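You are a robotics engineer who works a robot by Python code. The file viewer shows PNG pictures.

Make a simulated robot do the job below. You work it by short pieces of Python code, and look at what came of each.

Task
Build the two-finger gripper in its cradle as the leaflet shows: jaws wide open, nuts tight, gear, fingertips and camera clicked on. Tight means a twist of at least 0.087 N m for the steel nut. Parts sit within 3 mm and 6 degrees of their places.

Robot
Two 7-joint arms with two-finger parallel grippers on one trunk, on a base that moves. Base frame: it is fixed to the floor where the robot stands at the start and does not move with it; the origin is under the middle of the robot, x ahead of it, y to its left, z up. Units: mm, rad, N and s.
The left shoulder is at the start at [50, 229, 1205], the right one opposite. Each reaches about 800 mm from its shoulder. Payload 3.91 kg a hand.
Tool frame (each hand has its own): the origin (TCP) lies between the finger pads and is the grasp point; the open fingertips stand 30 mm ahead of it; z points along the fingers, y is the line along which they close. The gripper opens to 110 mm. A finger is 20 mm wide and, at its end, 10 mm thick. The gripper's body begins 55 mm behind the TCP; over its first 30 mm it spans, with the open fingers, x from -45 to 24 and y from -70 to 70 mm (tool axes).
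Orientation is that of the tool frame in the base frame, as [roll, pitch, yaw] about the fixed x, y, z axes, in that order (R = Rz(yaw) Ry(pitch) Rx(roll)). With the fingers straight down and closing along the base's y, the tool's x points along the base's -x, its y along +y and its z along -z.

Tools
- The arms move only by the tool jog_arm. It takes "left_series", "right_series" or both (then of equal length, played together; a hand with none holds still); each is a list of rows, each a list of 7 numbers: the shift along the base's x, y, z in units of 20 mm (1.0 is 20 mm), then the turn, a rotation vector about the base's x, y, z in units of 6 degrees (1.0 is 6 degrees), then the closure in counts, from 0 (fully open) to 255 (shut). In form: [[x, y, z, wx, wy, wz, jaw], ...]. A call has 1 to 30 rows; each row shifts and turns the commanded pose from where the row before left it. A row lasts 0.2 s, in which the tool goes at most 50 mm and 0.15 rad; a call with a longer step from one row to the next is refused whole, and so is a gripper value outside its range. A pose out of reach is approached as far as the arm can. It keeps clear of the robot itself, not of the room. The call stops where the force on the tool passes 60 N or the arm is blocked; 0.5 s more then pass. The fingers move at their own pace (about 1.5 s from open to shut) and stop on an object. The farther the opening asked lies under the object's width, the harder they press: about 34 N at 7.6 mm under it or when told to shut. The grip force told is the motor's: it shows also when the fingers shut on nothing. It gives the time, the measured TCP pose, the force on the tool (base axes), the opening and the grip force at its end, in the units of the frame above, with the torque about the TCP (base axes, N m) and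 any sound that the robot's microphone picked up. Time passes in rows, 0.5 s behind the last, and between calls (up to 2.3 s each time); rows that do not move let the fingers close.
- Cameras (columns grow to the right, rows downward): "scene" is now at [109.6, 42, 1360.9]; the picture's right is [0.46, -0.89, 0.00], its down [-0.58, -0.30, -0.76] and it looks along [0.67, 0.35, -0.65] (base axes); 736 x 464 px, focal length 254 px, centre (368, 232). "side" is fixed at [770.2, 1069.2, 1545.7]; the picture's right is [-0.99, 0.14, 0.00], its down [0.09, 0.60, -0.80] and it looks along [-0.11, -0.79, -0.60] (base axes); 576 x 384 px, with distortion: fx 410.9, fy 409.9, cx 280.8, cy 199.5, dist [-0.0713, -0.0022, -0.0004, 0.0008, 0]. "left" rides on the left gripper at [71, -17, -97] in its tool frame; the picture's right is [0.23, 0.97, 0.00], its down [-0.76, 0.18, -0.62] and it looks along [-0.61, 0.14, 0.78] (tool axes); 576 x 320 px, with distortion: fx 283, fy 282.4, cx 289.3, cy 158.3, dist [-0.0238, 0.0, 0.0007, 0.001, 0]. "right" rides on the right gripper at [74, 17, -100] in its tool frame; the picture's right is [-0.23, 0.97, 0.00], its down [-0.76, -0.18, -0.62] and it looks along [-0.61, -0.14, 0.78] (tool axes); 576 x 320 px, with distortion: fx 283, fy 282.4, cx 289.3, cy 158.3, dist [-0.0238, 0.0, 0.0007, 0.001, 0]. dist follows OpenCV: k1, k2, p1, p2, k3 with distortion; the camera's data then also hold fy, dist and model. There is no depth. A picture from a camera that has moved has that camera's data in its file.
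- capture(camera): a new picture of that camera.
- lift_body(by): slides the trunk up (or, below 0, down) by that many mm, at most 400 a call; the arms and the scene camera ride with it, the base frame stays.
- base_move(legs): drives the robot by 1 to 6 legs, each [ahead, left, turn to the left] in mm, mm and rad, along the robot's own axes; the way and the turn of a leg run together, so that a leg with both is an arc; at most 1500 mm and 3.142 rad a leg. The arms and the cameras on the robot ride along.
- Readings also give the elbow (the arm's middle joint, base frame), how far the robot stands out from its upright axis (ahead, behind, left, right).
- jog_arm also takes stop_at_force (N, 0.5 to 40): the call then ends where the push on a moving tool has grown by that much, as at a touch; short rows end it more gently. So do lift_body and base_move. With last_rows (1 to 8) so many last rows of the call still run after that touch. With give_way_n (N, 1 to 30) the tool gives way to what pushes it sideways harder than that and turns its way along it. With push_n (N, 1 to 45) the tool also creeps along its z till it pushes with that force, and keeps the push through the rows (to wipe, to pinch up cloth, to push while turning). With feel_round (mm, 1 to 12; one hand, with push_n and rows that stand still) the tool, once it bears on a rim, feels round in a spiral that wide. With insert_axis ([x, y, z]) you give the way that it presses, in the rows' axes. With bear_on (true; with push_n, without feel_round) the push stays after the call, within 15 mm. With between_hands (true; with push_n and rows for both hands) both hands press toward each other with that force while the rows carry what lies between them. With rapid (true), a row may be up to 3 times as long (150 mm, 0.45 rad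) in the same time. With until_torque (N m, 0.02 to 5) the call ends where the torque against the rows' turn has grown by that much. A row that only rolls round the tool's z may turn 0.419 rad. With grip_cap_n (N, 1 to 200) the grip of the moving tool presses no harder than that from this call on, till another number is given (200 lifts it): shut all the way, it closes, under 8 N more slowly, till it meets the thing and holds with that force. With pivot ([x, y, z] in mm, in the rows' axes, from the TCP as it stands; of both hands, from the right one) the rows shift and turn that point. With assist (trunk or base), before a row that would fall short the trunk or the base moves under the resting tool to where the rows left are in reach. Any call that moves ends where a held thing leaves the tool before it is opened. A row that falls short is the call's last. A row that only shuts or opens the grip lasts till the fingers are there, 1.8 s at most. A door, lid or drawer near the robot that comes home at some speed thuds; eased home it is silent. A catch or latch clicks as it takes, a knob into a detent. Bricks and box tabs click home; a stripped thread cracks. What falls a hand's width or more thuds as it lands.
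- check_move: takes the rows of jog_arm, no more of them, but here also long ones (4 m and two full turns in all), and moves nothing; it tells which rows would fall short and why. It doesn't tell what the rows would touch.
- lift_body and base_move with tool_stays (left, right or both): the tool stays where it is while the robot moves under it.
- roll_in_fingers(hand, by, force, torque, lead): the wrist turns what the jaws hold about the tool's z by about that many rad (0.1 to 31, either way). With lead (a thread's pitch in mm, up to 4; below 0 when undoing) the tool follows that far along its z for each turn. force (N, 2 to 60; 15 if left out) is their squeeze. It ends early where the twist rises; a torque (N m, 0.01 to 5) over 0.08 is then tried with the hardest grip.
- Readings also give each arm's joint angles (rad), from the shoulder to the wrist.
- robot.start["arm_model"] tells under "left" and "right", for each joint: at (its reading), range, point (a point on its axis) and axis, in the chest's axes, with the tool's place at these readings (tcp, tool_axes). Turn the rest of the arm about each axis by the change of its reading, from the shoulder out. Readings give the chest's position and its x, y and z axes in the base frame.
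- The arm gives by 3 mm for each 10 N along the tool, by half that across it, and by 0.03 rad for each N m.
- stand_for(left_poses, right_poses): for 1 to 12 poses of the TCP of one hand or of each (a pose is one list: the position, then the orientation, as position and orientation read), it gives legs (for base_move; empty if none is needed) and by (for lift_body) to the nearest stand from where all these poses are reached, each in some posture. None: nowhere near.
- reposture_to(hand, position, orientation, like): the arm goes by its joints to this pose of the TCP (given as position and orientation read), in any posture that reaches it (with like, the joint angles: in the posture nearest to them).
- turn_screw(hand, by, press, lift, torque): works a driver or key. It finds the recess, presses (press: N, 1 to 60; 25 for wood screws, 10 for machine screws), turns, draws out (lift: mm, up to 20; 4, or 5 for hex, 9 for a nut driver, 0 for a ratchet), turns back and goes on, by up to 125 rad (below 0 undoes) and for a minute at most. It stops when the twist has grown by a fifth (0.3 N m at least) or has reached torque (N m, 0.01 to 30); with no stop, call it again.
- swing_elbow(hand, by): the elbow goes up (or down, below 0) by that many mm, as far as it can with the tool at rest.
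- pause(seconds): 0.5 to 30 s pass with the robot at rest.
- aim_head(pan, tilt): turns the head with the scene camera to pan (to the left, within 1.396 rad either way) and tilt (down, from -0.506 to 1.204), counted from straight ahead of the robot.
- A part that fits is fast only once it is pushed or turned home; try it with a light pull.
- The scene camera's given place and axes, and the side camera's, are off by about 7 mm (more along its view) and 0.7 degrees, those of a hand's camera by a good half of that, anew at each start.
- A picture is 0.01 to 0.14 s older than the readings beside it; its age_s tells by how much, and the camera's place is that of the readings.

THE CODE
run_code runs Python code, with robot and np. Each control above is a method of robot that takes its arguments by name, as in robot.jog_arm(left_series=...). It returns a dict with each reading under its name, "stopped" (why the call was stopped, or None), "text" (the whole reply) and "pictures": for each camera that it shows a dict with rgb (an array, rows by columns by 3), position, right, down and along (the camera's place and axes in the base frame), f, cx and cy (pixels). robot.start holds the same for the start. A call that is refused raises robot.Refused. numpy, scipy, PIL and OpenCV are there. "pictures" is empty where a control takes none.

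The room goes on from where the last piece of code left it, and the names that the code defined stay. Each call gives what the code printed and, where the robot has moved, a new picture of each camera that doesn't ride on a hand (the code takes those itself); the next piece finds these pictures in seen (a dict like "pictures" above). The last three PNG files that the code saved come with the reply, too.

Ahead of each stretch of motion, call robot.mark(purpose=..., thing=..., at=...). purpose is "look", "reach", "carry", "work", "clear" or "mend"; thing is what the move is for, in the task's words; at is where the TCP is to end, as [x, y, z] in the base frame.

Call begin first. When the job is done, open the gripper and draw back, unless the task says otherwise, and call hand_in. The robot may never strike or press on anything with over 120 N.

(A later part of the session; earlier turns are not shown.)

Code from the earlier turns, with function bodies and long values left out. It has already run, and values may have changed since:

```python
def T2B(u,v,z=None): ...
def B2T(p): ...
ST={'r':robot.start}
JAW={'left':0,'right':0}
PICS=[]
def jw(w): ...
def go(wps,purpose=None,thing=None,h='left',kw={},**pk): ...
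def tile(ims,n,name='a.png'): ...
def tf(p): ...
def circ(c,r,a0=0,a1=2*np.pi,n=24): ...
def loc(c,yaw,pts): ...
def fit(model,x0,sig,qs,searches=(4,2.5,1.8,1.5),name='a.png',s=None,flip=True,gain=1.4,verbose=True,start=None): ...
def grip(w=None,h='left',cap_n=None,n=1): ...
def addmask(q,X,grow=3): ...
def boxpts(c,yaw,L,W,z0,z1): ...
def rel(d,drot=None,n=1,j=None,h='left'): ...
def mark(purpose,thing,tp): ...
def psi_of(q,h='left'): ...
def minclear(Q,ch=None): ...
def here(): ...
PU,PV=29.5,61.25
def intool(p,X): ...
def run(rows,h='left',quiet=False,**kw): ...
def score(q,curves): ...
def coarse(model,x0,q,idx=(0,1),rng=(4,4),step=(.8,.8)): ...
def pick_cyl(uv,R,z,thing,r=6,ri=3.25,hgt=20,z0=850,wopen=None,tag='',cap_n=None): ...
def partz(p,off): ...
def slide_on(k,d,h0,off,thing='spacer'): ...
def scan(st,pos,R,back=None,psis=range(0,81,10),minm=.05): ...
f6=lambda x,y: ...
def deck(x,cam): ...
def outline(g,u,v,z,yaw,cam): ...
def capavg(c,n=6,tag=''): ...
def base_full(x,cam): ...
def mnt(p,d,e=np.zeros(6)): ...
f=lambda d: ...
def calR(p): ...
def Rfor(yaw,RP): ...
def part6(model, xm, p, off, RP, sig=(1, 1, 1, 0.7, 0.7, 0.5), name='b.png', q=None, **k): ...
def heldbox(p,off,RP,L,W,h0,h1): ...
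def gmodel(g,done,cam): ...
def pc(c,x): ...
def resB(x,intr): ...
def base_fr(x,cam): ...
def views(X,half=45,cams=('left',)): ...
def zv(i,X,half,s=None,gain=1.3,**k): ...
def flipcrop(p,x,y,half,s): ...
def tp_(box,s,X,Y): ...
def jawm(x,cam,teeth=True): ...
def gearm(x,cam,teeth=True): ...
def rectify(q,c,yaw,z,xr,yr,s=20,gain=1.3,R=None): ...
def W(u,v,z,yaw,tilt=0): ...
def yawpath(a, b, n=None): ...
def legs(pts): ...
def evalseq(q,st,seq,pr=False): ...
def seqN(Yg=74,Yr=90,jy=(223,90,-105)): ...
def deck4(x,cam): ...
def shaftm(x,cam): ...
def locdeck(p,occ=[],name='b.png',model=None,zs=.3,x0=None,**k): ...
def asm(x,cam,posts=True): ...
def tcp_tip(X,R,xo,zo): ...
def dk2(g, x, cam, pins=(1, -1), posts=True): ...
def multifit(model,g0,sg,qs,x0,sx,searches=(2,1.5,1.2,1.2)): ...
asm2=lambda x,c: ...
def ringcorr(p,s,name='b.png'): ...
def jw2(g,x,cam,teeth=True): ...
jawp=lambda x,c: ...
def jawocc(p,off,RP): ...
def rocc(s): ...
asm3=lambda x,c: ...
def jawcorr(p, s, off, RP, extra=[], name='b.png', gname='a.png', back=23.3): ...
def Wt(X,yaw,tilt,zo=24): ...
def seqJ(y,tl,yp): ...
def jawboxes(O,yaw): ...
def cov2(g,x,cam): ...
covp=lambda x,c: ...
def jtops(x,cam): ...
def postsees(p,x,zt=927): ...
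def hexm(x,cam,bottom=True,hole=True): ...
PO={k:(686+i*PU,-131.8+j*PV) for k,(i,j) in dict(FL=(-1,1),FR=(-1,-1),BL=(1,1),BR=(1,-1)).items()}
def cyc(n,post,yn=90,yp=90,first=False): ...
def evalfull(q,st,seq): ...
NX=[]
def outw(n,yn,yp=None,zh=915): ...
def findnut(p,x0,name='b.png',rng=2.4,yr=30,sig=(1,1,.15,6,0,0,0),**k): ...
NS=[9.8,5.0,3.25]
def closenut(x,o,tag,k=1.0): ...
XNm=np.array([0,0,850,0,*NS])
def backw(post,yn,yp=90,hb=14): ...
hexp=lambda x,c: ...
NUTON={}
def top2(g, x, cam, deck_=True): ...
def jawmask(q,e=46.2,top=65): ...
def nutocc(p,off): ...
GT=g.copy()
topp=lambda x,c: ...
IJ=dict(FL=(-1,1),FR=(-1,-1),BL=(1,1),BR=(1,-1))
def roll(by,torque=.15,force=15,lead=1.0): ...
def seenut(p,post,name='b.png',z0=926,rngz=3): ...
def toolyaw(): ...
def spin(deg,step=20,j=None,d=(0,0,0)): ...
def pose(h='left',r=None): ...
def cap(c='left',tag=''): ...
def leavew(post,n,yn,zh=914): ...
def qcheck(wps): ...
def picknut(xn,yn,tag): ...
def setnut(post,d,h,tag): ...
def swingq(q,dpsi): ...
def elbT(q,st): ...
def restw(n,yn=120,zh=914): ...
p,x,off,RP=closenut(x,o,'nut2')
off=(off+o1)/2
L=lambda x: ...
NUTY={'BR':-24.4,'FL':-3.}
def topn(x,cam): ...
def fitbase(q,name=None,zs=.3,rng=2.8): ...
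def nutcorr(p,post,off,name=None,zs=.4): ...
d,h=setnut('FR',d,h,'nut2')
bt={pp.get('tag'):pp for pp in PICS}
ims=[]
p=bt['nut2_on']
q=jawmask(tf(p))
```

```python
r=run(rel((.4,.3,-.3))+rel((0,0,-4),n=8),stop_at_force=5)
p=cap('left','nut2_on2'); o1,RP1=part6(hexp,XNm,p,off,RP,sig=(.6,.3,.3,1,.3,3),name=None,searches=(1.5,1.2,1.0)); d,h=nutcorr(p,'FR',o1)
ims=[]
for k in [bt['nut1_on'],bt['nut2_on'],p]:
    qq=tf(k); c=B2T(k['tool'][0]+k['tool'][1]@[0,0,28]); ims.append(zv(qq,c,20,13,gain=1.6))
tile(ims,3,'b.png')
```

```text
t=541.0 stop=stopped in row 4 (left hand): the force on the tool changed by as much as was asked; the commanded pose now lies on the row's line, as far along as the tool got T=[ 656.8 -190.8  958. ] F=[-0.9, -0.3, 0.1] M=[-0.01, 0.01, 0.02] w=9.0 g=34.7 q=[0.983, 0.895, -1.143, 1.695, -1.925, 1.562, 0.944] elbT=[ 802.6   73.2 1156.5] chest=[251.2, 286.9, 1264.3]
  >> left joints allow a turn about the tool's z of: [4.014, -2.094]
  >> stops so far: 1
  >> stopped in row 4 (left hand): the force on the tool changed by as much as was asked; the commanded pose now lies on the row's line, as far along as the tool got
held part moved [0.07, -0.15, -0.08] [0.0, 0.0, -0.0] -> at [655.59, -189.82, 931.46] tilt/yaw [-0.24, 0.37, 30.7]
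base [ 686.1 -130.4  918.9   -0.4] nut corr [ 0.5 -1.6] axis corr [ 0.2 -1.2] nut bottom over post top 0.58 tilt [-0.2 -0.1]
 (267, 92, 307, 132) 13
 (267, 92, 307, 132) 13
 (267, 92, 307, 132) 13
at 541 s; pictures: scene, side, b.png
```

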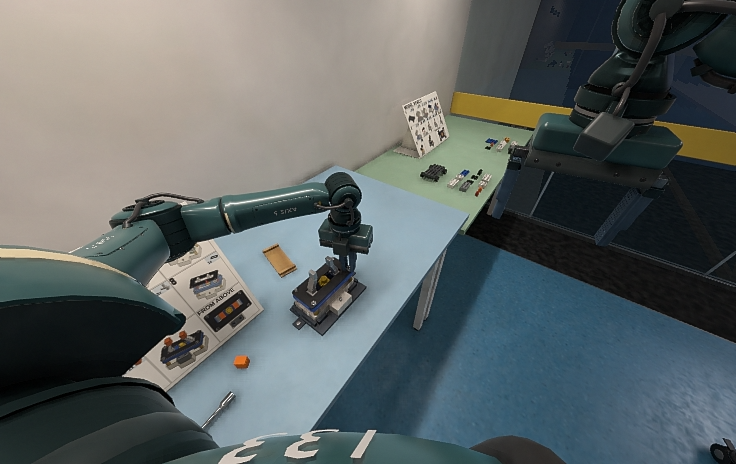

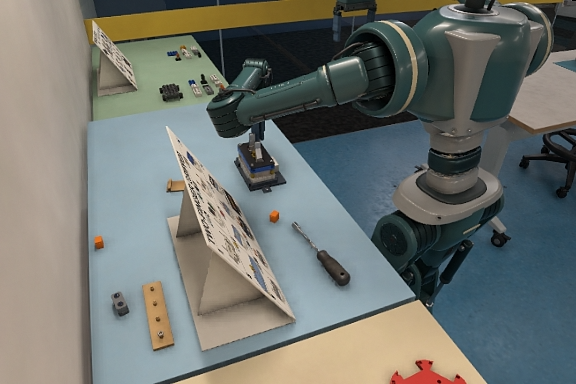

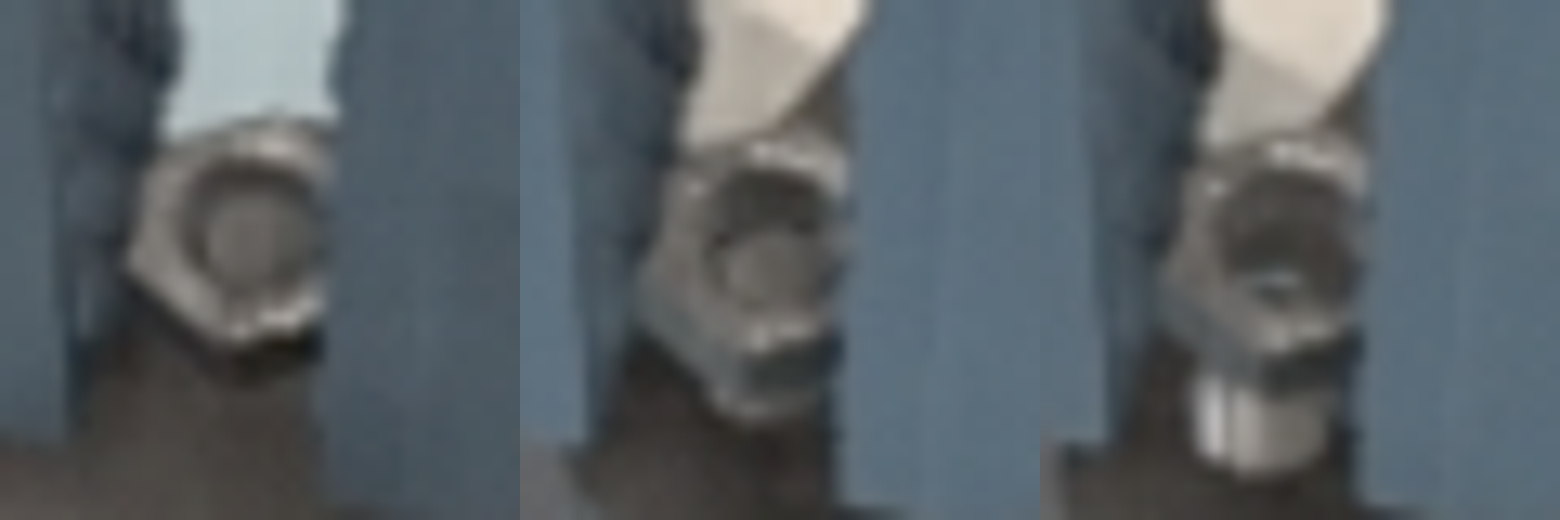

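```python
r=run(rel((.4,-1.4,0.0)))
p=cap('left','nut2_over4'); d,h=nutcorr(p,'FR',o1,zs=1)
def ttile(ps,name='b.png'):
    ims=[]
    for k in ps:
        qq=tf(k); c=B2T(k['tool'][0]+k['tool'][1]@[0,0,28]); ims.append(zv(qq,c,20,13,gain=1.6))
    tile(ims,len(ps),name)
ttile([bt['nut1_over2'],bt['nut2_over2'],p])
```

```text
t=541.5 stop=None T=[ 656.4 -191.8  958.7] F=[0.2, -0.8, -0.3] M=[0.01, -0.01, -0.04] w=9.0 g=34.3 q=[0.984, 0.892, -1.143, 1.689, -1.925, 1.564, 0.941] elbT=[ 799.6   74.1 1156.5] chest=[251.3, 286.9, 1264.3]
  >> left joints allow a turn about the tool's z of: [4.014, -2.094]
  >> stops so far: 1
   read-cmd [-0.09, -0.16, -0.18]
base [ 685.9 -130.2  918.    -0.4] nut corr [0.2 0.1] axis corr [-0.2  0.5] nut bottom over post top 1.05 tilt [-0.2 -0.1]
 (267, 92, 307, 132) 13
 (267, 92, 307, 132) 13
 (267, 92, 307, 132) 13
at 542 s; pictures: scene, side, b.png
```

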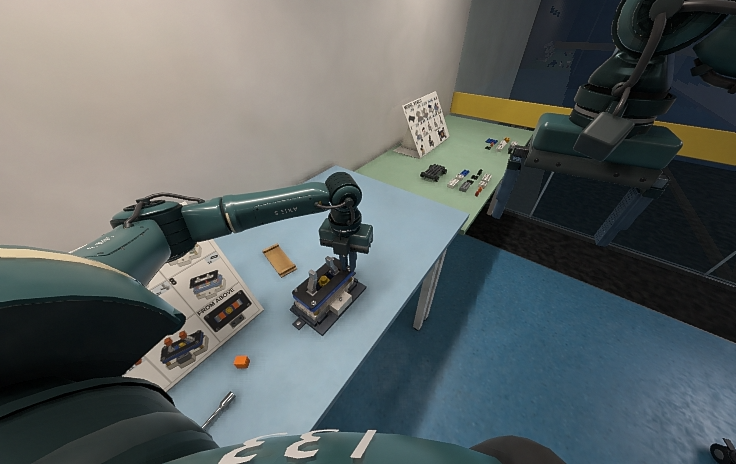

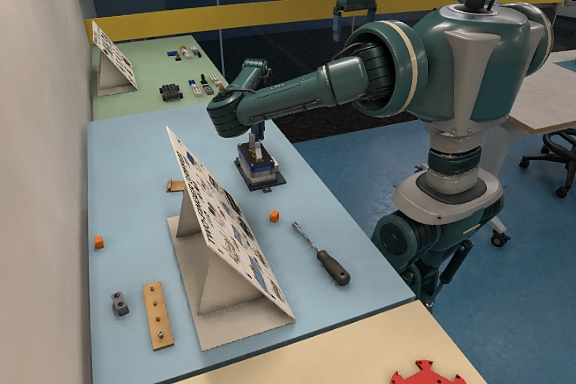

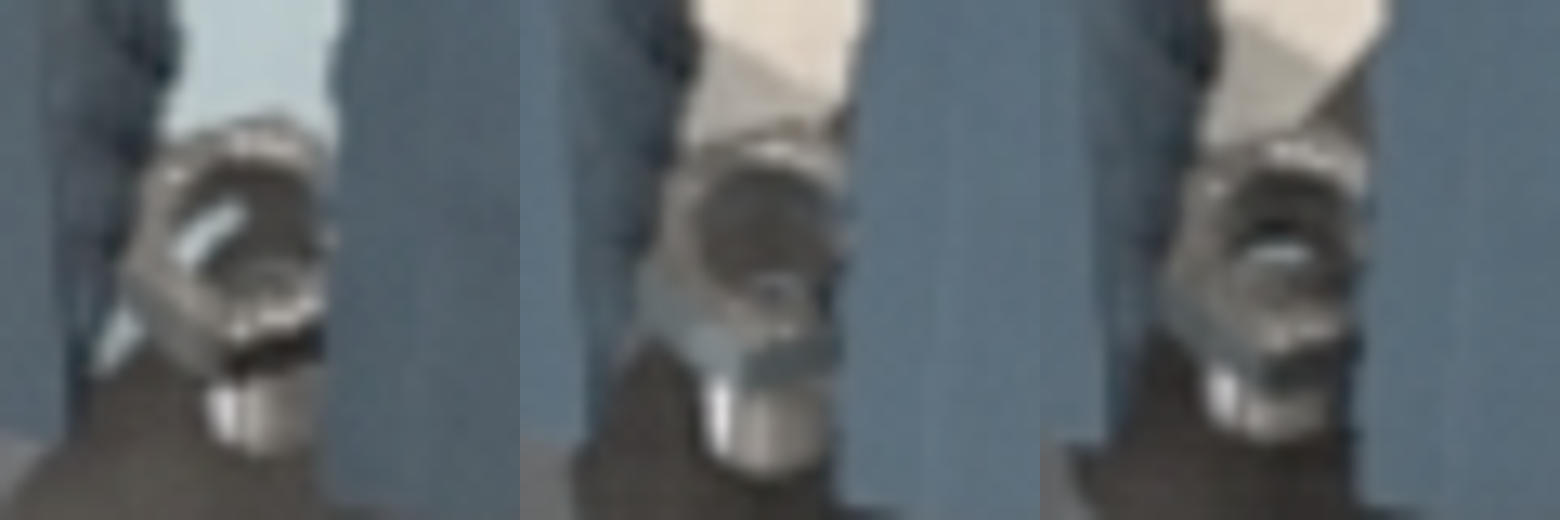

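```python
r=run(rel((.15,.25,-.5))+rel((0,0,-6),n=12),stop_at_force=5,give_way_n=1.5)
p=cap('left','nut2_on3'); o1,RP1=part6(hexp,XNm,p,off,RP,sig=(.6,.3,.3,1,.3,3),name=None,searches=(1.5,1.2,1.0)); d,h=nutcorr(p,'FR',o1,zs=1)
ttile([bt['nut0_on'],bt['nut1_on'],p])
```

```text
t=544.4 stop=None T=[ 657.6 -192.1  956.5] F=[0.2, -0.3, 4.8] M=[0.05, 0.02, 0.01] w=9.0 g=34.3 q=[0.981, 0.89, -1.145, 1.682, -1.93, 1.557, 0.939] elbT=[ 799.5   69.8 1156.8] chest=[251.1, 287.1, 1264.3]
  >> left joints allow a turn about the tool's z of: [4.014, -2.094]
  >> stops so far: 1
held part moved [0.02, -0.06, -0.08] [0.0, 0.0, -0.0] -> at [656.53, -191.25, 928.65] tilt/yaw [-0.25, 0.37, 30.76]
base [ 686.7 -130.2  919.5   -0.4] nut corr [0.2 0. ] axis corr [-0.2  0.6] nut bottom over post top -2.89 tilt [-0.2 -0.1]
 (267, 92, 307, 132) 13
 (267, 92, 307, 132) 13
 (267, 92, 307, 132) 13
at 544 s; pictures: scene, side, b.png
```

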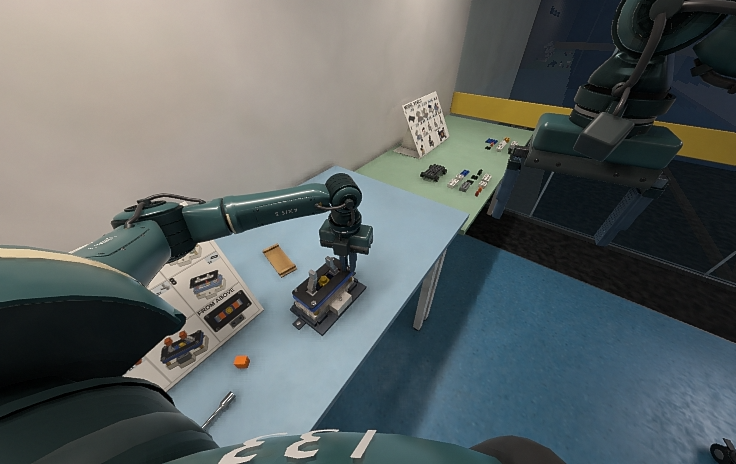

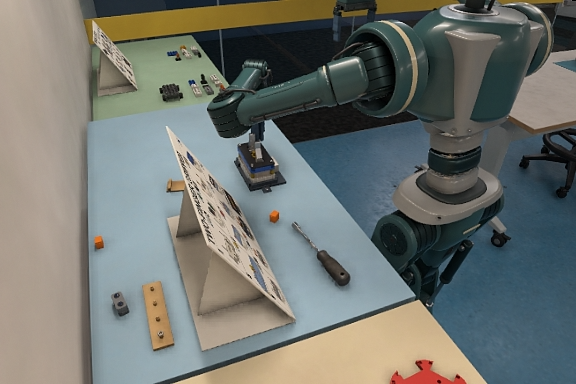

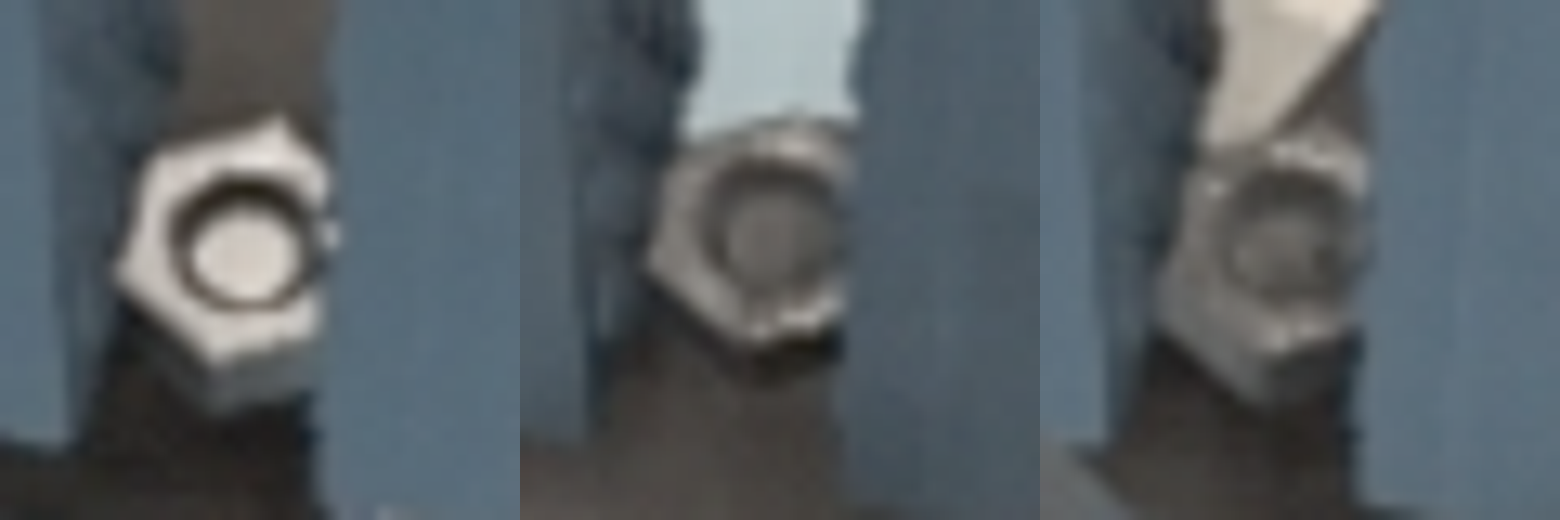

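```python
mark('work','nut',here()+[0,0,-4.5])
r=roll(28,torque=.15,force=25)
JAW['left']=jw(r['left_gripper_width'])
def seenut(p,post,name='b.png',z0=926,rngz=3):
    q=jawmask(tf(p)); c=np.array([686,-131.7])+[IJ[post][0]*PU,IJ[post][1]*PV]
    q2=dict(q); q2['mask']=q['mask'].copy(); addmask(q2,boxpts(c,0,12,12,920,930),1)
    xb=fitbase(q2,None,.6); c=loc(xb[:2],xb[3],[IJ[post][0]*PU,IJ[post][1]*PV,0])[:2]
    x=coarse(hexm,[*c,z0,0,*NS],q,idx=(2,3),rng=(rngz,30),step=(.5,4)); x=fit(hexm,x,[.4,.4,2,6,0,0,0],[q],searches=(1.5,1.2,1.0),name=None,verbose=False)
    print('base',xb.round(2),'nut',x[:4].round(2),'top over cover',round(x[2]-xb[2],2),'in tool',intool(p,x[:3]).round(2),'post in tool',intool(p,(*c,x[2])).round(2))
    if name: tile([zv(q,(*c,925),24,14,gain=1.4,lines=hexm(x,q['position'])+[circ([*c,xb[2]+GT[3]],2.09,n=14)]),zv(q,(*c,925),24,14,gain=1.4)],2,name)
    return x,xb
p=cap('left','nut2_r1'); x,xb=seenut(p,'FR',z0=925)
```

```text
t=609.0 stop=None T=[ 657.1 -193.4  953.2] F=[0.2, 0.7, 0.2] M=[-0.03, 0.03, -0.02] w=17.2 g=0.0 q=[1.093, 0.911, -1.307, 1.674, -1.862, 1.48, -2.721] elbT=[ 804.2   65.3 1176.8] chest=[251.3, 286.9, 1264.3]
  >> stops so far: 1
  >> fingers rolled: 22.515
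  >> strokes: 8
   yaw -98.6
base [ 685.9 -131.3  920.5   -0.3] nut [ 656.5 -192.4  925.9   -6. ] top over cover 5.41 in tool [ 0.3 -0.1 27.1] post in tool [ 0.3 -0.4 27.1]
 (262, 87, 310, 135) 14
 (262, 87, 310, 135) 14
at 609 s; pictures: scene, side, b.png
```

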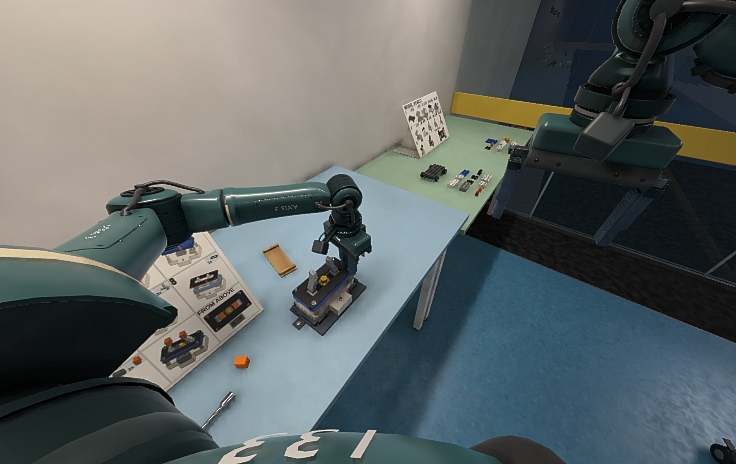

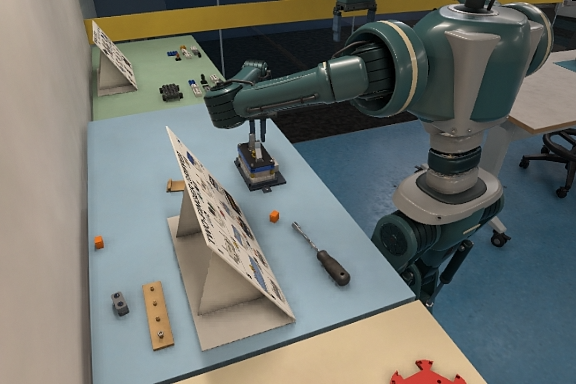

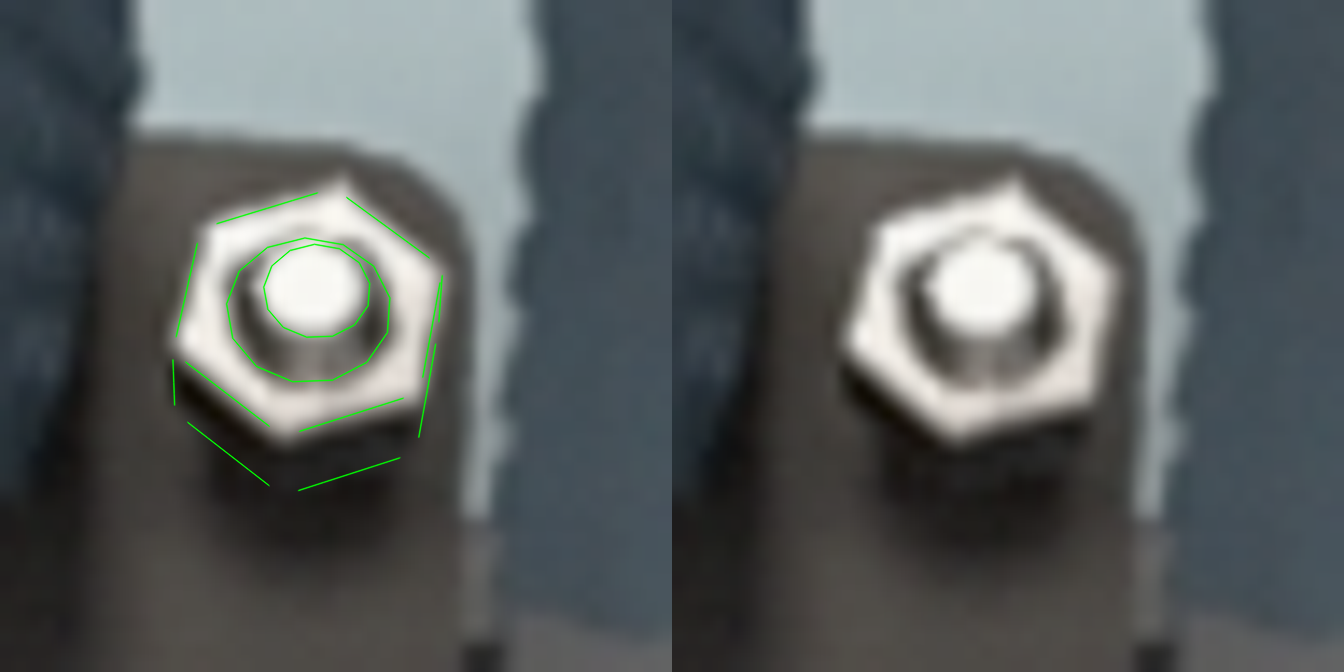

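```python
y0=toolyaw()
r=run(spin(143-y0,22,d=(0,0,-.9)))
p=cap('left','nut2_back'); x,xb=seenut(p,'FR',z0=925.5,rngz=1); print(toolyaw())
```

```text
t=611.7 stop=None T=[ 658.3 -192.6  952.6] F=[1.1, -0.1, 0.1] M=[0.02, 0.02, 0.03] w=17.2 g=0.1 q=[0.819, 0.826, -0.916, 1.672, -2.039, 1.662, 1.421] elbT=[ 781.8   78.4 1122.5] chest=[251.3, 287.1, 1264.3]
  >> left joints allow a turn about the tool's z of: [4.538, -1.745]
  >> stops so far: 1
   read-cmd [1.7, 0.17, 0.47]
base [ 686.6 -131.3  920.5    0.1] nut [ 657.3 -192.6  926.3  -10.9] top over cover 5.82 in tool [ 0.4  0.3 26. ] post in tool [ 0.3  0.4 26. ]
 (264, 88, 312, 136) 14
 (264, 88, 312, 136) 14
143.09577936209624
at 612 s; pictures: scene, side, b.png
```

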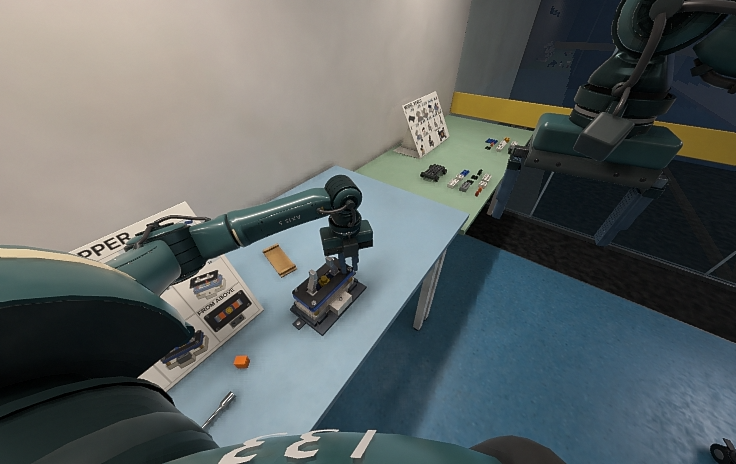

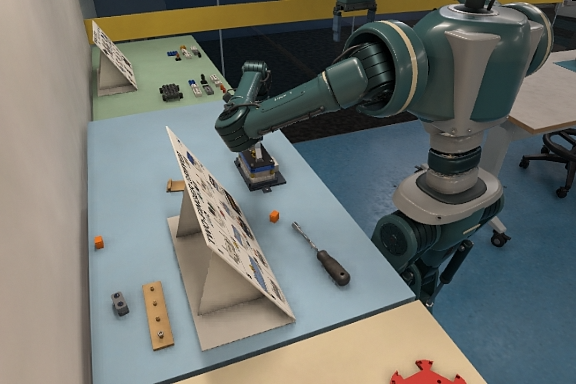

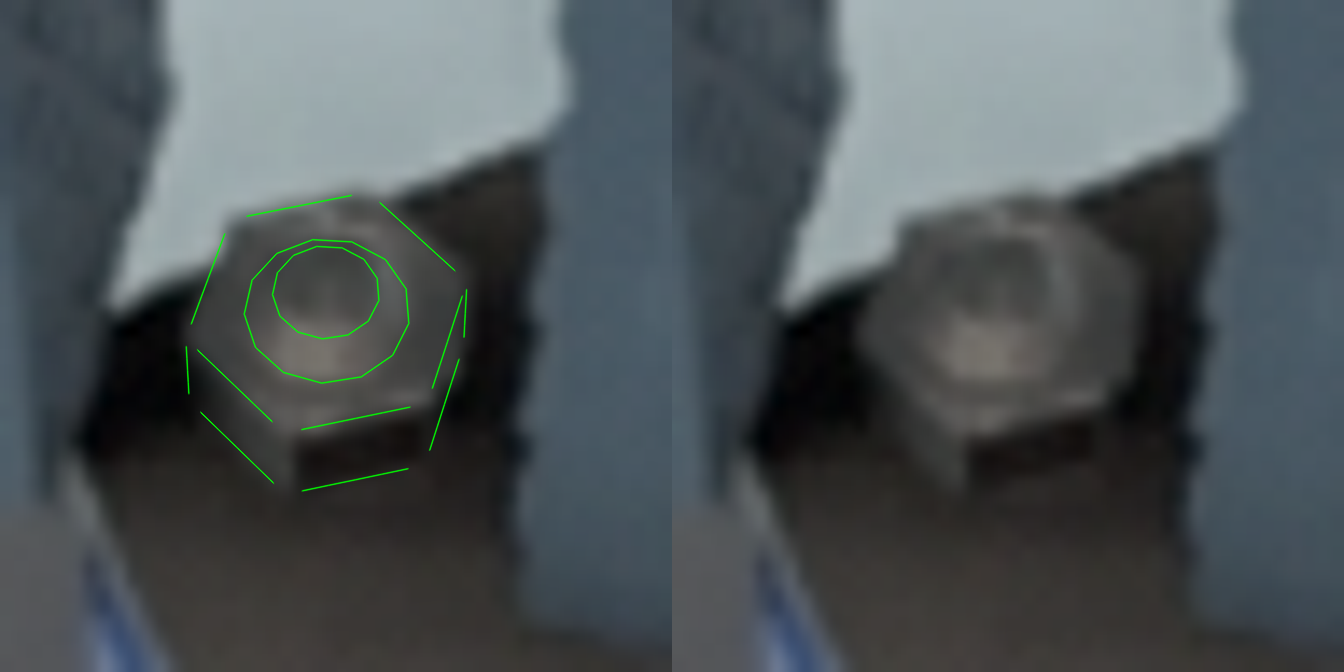

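```python
r=run(spin(-3,20,j=255.),grip_cap_n=200)
y1=toolyaw()
r=run(spin(-232,8,d=(0,0,-.65)),until_torque=.15); print(y1,toolyaw())
p=cap('left','nut2_t1'); x,xb=seenut(p,'FR',z0=925.2,rngz=.5)
```

```text
t=612.4 stop=None T=[ 657.9 -193.   952.5] F=[0.1, 0.6, 0.0] M=[-0.01, -0.03, 0.01] w=9.0 g=34.0 q=[0.824, 0.827, -0.923, 1.672, -2.035, 1.656, 1.37] elbT=[ 787.7   79.3 1123.3] chest=[251.3, 286.9, 1264.3]
  >> left joints allow a turn about the tool's z of: [4.363, -1.92]
  >> stops so far: 1
   read-cmd [1.31, -0.16, 0.37]
t=617.7 stop=stopped in row 24 (left hand): the torque grew by the amount asked; the commanded pose is now the measured one T=[ 657.7 -193.2  950.7] F=[0.5, -0.5, -0.7] M=[0.05, 0.01, -0.09] w=9.0 g=34.3 q=[1.04, 0.897, -1.236, 1.667, -1.892, 1.513, -1.765] elbT=[ 798.4   66.8 1164.2] chest=[251.4, 286.9, 1264.3]
  >> left joints allow a turn about the tool's z of: [1.222, -5.061]
  >> stops so far: 1
  >> stopped in row 24 (left hand): the torque grew by the amount asked; the commanded pose is now the measured one
140.1709836288513 -43.07153657328972
base [ 686.5 -132.   920.5   -0.2] nut [ 656.8 -193.1  924.1   -3.3] top over cover 3.53 in tool [ 0.3 -0.8 26.9] post in tool [ 0.3 -0.8 26.9]
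 (262, 89, 310, 137) 14
 (262, 89, 310, 137) 14
at 618 s; pictures: scene, side, b.png
```

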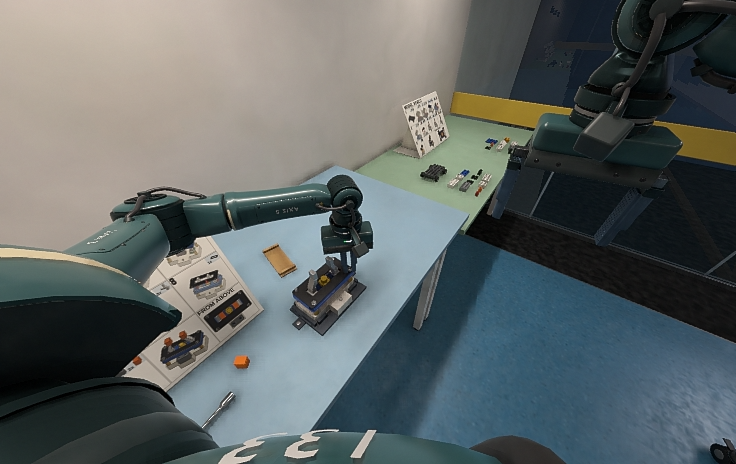

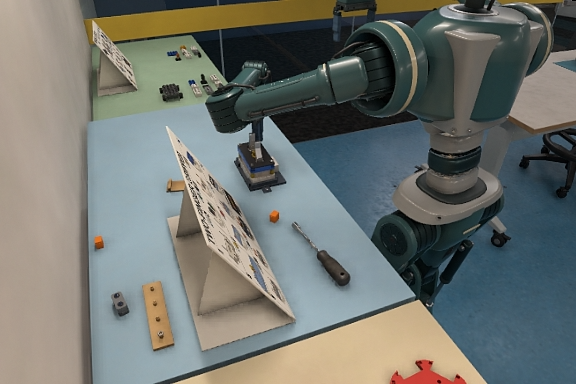

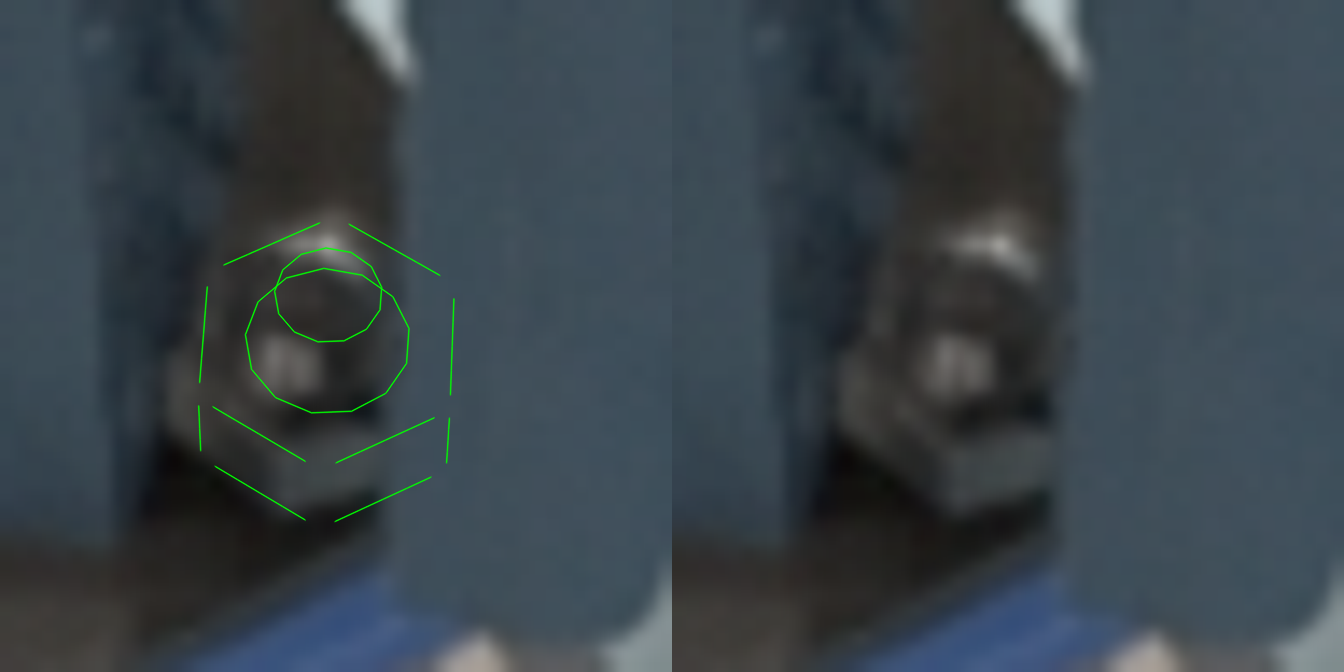

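```python
y1=toolyaw()
r=run(spin(-10,2),until_torque=.35); print(y1,toolyaw())
r=run(spin(-7,3.5),until_torque=.2); print(toolyaw())
```

```text
t=619.7 stop=None T=[ 657.6 -193.2  950.7] F=[0.8, -0.4, 0.2] M=[-0.02, -0.04, 0.22] w=9.1 g=33.5 q=[1.049, 0.897, -1.25, 1.665, -1.887, 1.51, -1.925] elbT=[ 797.4   69.  1166.7] chest=[251.3, 286.9, 1264.3]
  >> left joints allow a turn about the tool's z of: [1.047, -5.236]
  >> stops so far: 1
   read-cmd [-0.16, -0.3, -0.3]
-43.07083082099123 -52.46804441343523
t=620.4 stop=None T=[ 657.5 -193.4  950.7] F=[0.6, 0.5, 0.0] M=[-0.01, -0.06, 0.18] w=9.7 g=33.9 q=[1.056, 0.897, -1.258, 1.665, -1.883, 1.506, -2.047] elbT=[ 799.9   64.6 1167.7] chest=[251.5, 286.7, 1264.2]
  >> left joints allow a turn about the tool's z of: [0.873, -5.411]
  >> stops so far: 1
   read-cmd [-0.2, -0.5, -0.3]
-59.515425293544375
at 620 s; pictures: scene, side
```

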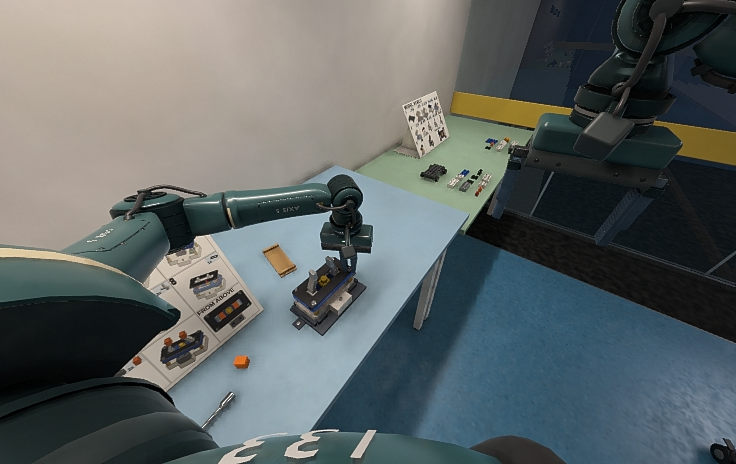

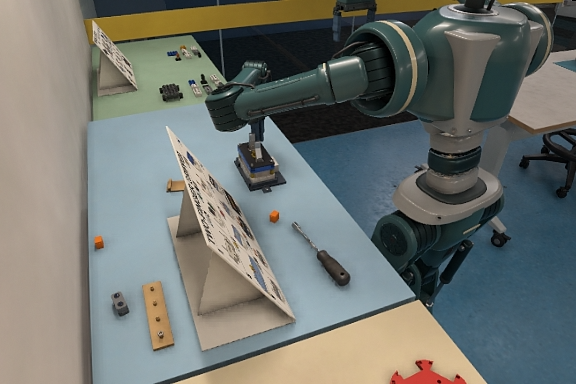

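```python
t=here(); mark('clear','nut',t); grip(19)
p=cap('left','nut2_done'); x,xb=seenut(p,'FR',z0=925.2,rngz=.5)
NUTON['FR']=1; NUTY['FR']=float(x[3])
wps=leavew('FR',3,120); qcheck(wps+[W(NX[3][0],NX[3][1],896,120)])
```

```text
t=621.0 stop=None T=[ 655.3 -193.9  952.6] F=[-0.1, 0.0, -0.4] M=[0.01, -0.01, 0.02] w=18.6 g=0.0 q=[1.058, 0.899, -1.258, 1.665, -1.881, 1.508, -2.058] elbT=[ 800.6   66.6 1168.7] chest=[251.3, 286.9, 1264.3]
  >> left joints allow a turn about the tool's z of: [0.873, -5.411]
  >> stops so far: 1
   read-cmd [-2.47, -1.0, 1.6]
base [ 684.7 -132.2  920.5   -0.4] nut [ 654.9 -192.8  925.2  -21.1] top over cover 4.69 in tool [ 0.6 -0.1 27.2] post in tool [ 0.2 -0.4 27.2]
 (262, 88, 310, 136) 14
 (262, 88, 310, 136) 14
m(0.26, 3) e0 psi18 fore33 up84 oth39 dq0.17 [1.0, 1.9, -2.3] [ 1.   1.9 -2.3  1.1 -0.5  0.7 -1.1]
at 621 s; pictures: scene, side, b.png
```

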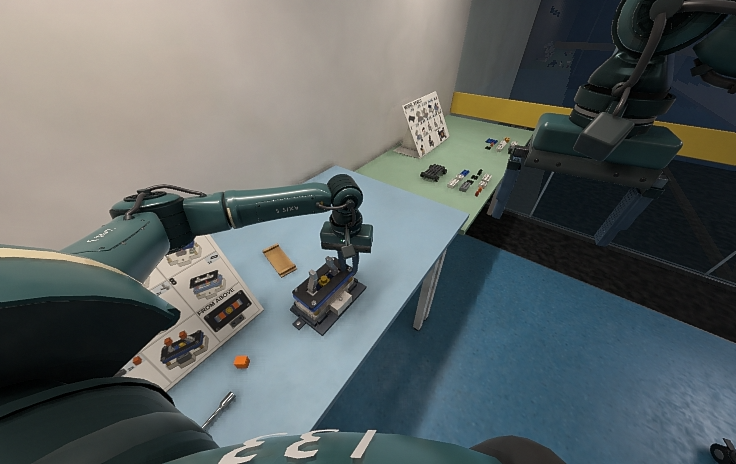

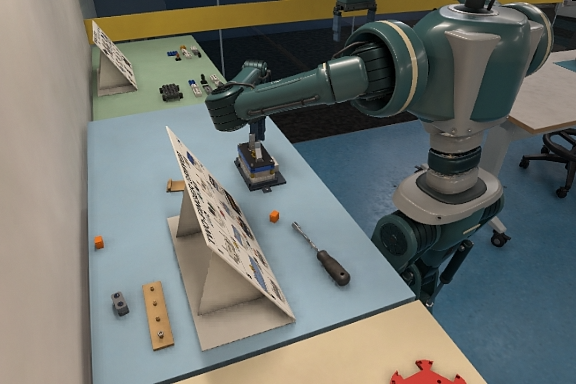

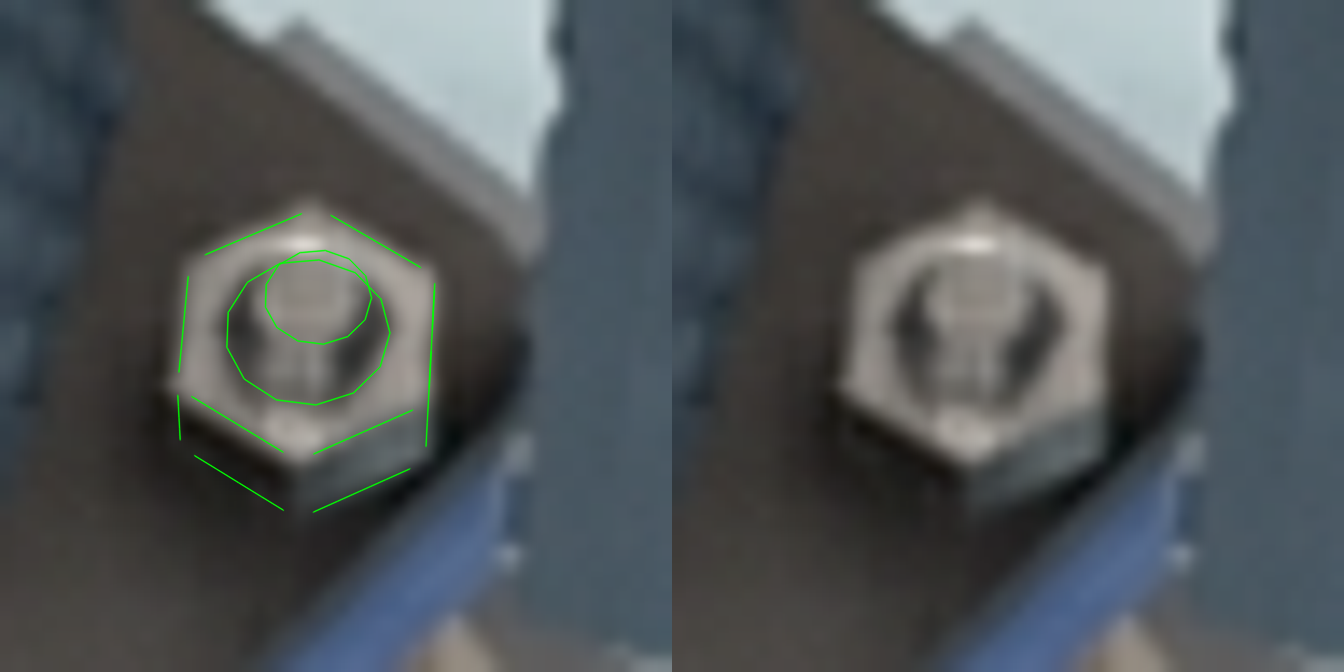

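```python
go(wps,'reach','nut',vmax=36,blend=14)
q=np.array(ST['r']['left_joint angles']); print(round(psi_of(q)),minclear([q]))
p=cap('left','nut3_hover'); xn=findnut(p,[*NX[3][:2],870.7,30,*NS]); print(xn)
qcheck([W(xn[0],xn[1],896,120)])
```

```text
t=629.7 stop=None T=[1040.8  356.3  914.2] F=[-0.3, 1.4, 0.0] M=[-0.01, 0.04, -0.01] w=22.3 g=0.2 q=[0.925, 1.923, -2.211, 1.089, -0.461, 0.752, -1.079] elbT=[ 822.7  339.9 1310.4] chest=[251.5, 285.9, 1264.5]
  >> left joints allow a turn about the tool's z of: [2.094, -4.538]
  >> stops so far: 1
   read-cmd [-0.69, -0.97, 1.61]
   err [1.62, -0.34, 0.2] [0.18, -0.19, 0.4]
18 {'fore': 45, 'upper': 179, 'wrist': 73, 'body': 72, 'cam': 160, 'tips': 179}
fit [1038.97, 356.71, 870.69, 33.86, 9.8, 5.0, 3.25] 
  sd [0.12, 0.13, 0.15, 2.99, 0.0, 0.0, 0.0] med px 0.19
[1039.   356.7  870.7   33.9    9.8    5.     3.2]
m(0.26, 3) e0 psi16 fore34 up166 oth74 dq0.05 [1.0, 1.9, -2.3] [ 1.   1.9 -2.3  1.1 -0.4  0.7 -1.1]
at 630 s; pictures: scene, side, b.png
```

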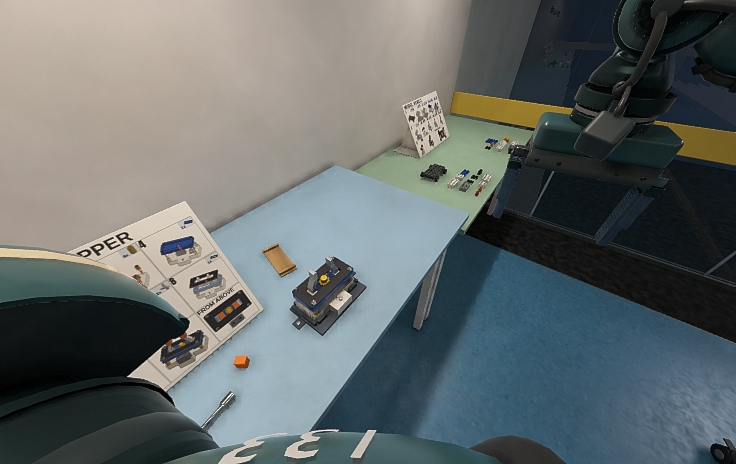

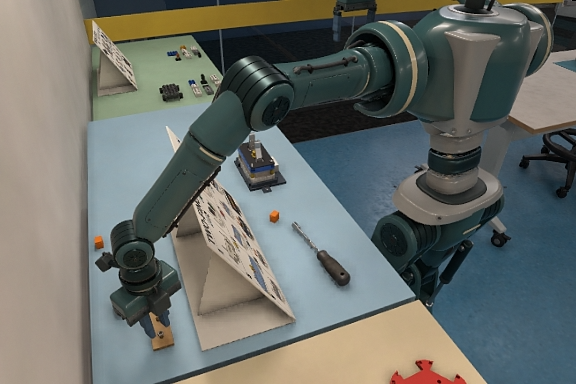

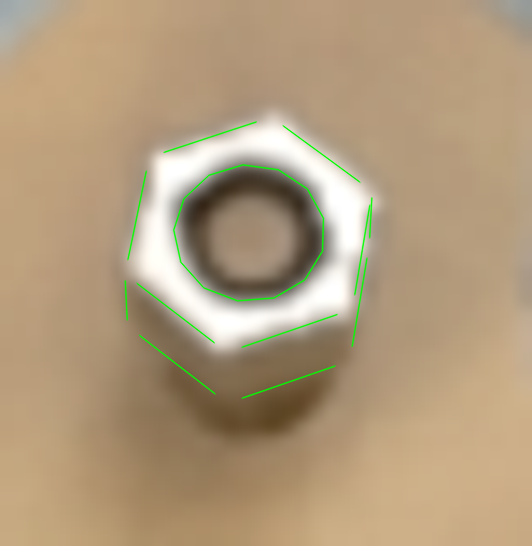

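```python
p,x,o=picknut(xn,120,'nut3')
o2=o.copy()
if 24.4<o[2]<26.4: o2[2]=25.9
p,x,off,RP=closenut(x,o2,'nut3')
wps=backw('BL',120,112); q1=qcheck(wps); print([B2T(w[0]).round(0).tolist() for w in wps])
```

```text
t=631.1 stop=None T=[1037.8  355.8  894.6] F=[0.4, -0.1, 0.0] M=[0.0, -0.03, 0.03] w=17.4 g=0.0 q=[1.044, 1.888, -2.334, 1.058, -0.461, 0.73, -1.087] elbT=[ 825.5  338.8 1294. ] chest=[251.1, 286.1, 1265.5]
  >> left joints allow a turn about the tool's z of: [2.094, -4.538]
  >> stops so far: 1
   read-cmd [-2.13, -1.52, 0.03]
   err [-1.14, -0.92, -1.6] [0.06, -0.07, 0.12]
fit [1039.35, 356.3, 870.58, 35.36, 9.8, 5.0, 3.25] 
  sd [0.22, 0.24, 0.53, 2.69, 0.0, 0.0, 0.0] med px 0.19
nut top in tool [ 0.3 -0.9 24.2]
t=632.5 stop=None T=[1040.5  356.2  897.2] F=[-1.1, 1.0, -0.5] M=[-0.01, -0.03, 0.0] w=9.2 g=34.0 q=[1.035, 1.892, -2.32, 1.058, -0.466, 0.735, -1.091] elbT=[ 822.2  343.  1296.6] chest=[251.2, 286.0, 1265.5]
  >> left joints allow a turn about the tool's z of: [2.094, -4.538]
  >> stops so far: 1
   read-cmd [-0.21, -1.24, 0.92]
fit [1039.53, 356.71, 870.57, 37.96, 9.8, 5.0, 3.25] 
  sd [0.32, 0.27, 0.49, 3.7, 0.0, 0.0, 0.0] med px 0.2
nut top in tool [-0.6  0.  26.4]
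m(0.33, 3) e0 psi91 fore41 up81 oth35 dq0.18 [0.7, 1.3, -1.0] [ 0.7  1.3 -1.   2.1 -1.8  1.4  0.9]
[[1040.0, 356.0, 921.0], [1045.0, 286.0, 955.0], [1045.0, 60.0, 965.0], [1030.0, -105.0, 985.0], [850.0, -135.0, 1010.0], [730.0, -71.0, 1001.0], [715.0, -71.0, 973.0]]
at 633 s; pictures: scene, side, b.png
```

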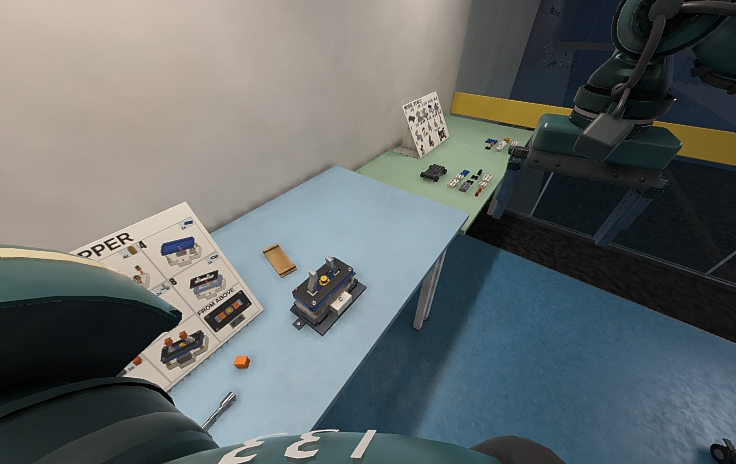

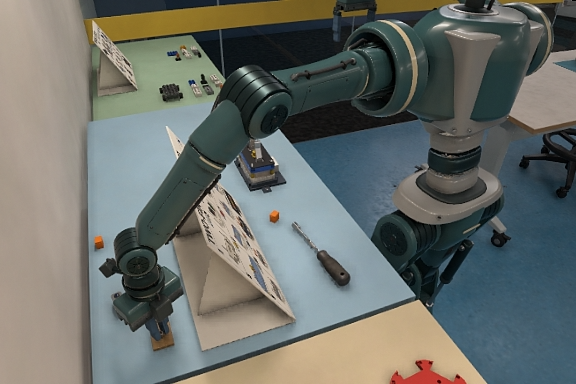

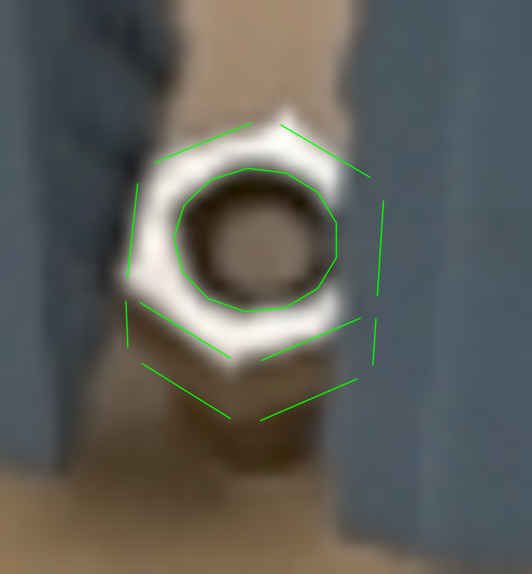

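```python
robot.mark(purpose='carry',thing='nut',at=[round(float(k),1) for k in T2B(PO['BL'][0],PO['BL'][1],956)])
go(wps,vmax=36,blend=14)
p=cap('left','nut3_over'); o1,RP1=part6(hexp,XNm,p,off,RP,sig=(.6,.3,.3,1,.3,3),name=None,searches=(1.5,1.2,1.0)); print(off,o1); off=(off+o1)/2
d,h=nutcorr(p,'BL',off,name='b.png')
```

```text
t=638.0 stop=None T=[716.3 -70.4 972.8] F=[-0.9, -0.5, 0.1] M=[0.0, 0.0, 0.02] w=9.2 g=33.8 q=[0.705, 1.342, -0.976, 2.072, -1.85, 1.426, 0.92] elbT=[ 845.5  199.5 1209.9] chest=[251.8, 286.7, 1267.3]
  >> left joints allow a turn about the tool's z of: [3.84, -2.094]
  >> stops so far: 1
   read-cmd [-0.14, -1.13, 0.8]
   err [0.76, 0.17, 0.1] [-0.42, 0.1, 0.55]
held part moved [0.0, -0.0, -0.0] [0.0, 0.0, -0.0] -> at [715.44, -69.78, 946.08] tilt/yaw [-0.41, 0.44, 31.07]
[-0.6  0.  26.4] [-0.6  0.  26.4]
base [ 686.2 -132.2  919.    -0.2] nut corr [ 0.5 -1.3] axis corr [ 0.3 -0.7] nut bottom over post top 15.03 tilt [-0.2 -0.4]
at 638 s; pictures: scene, side, b.png
```

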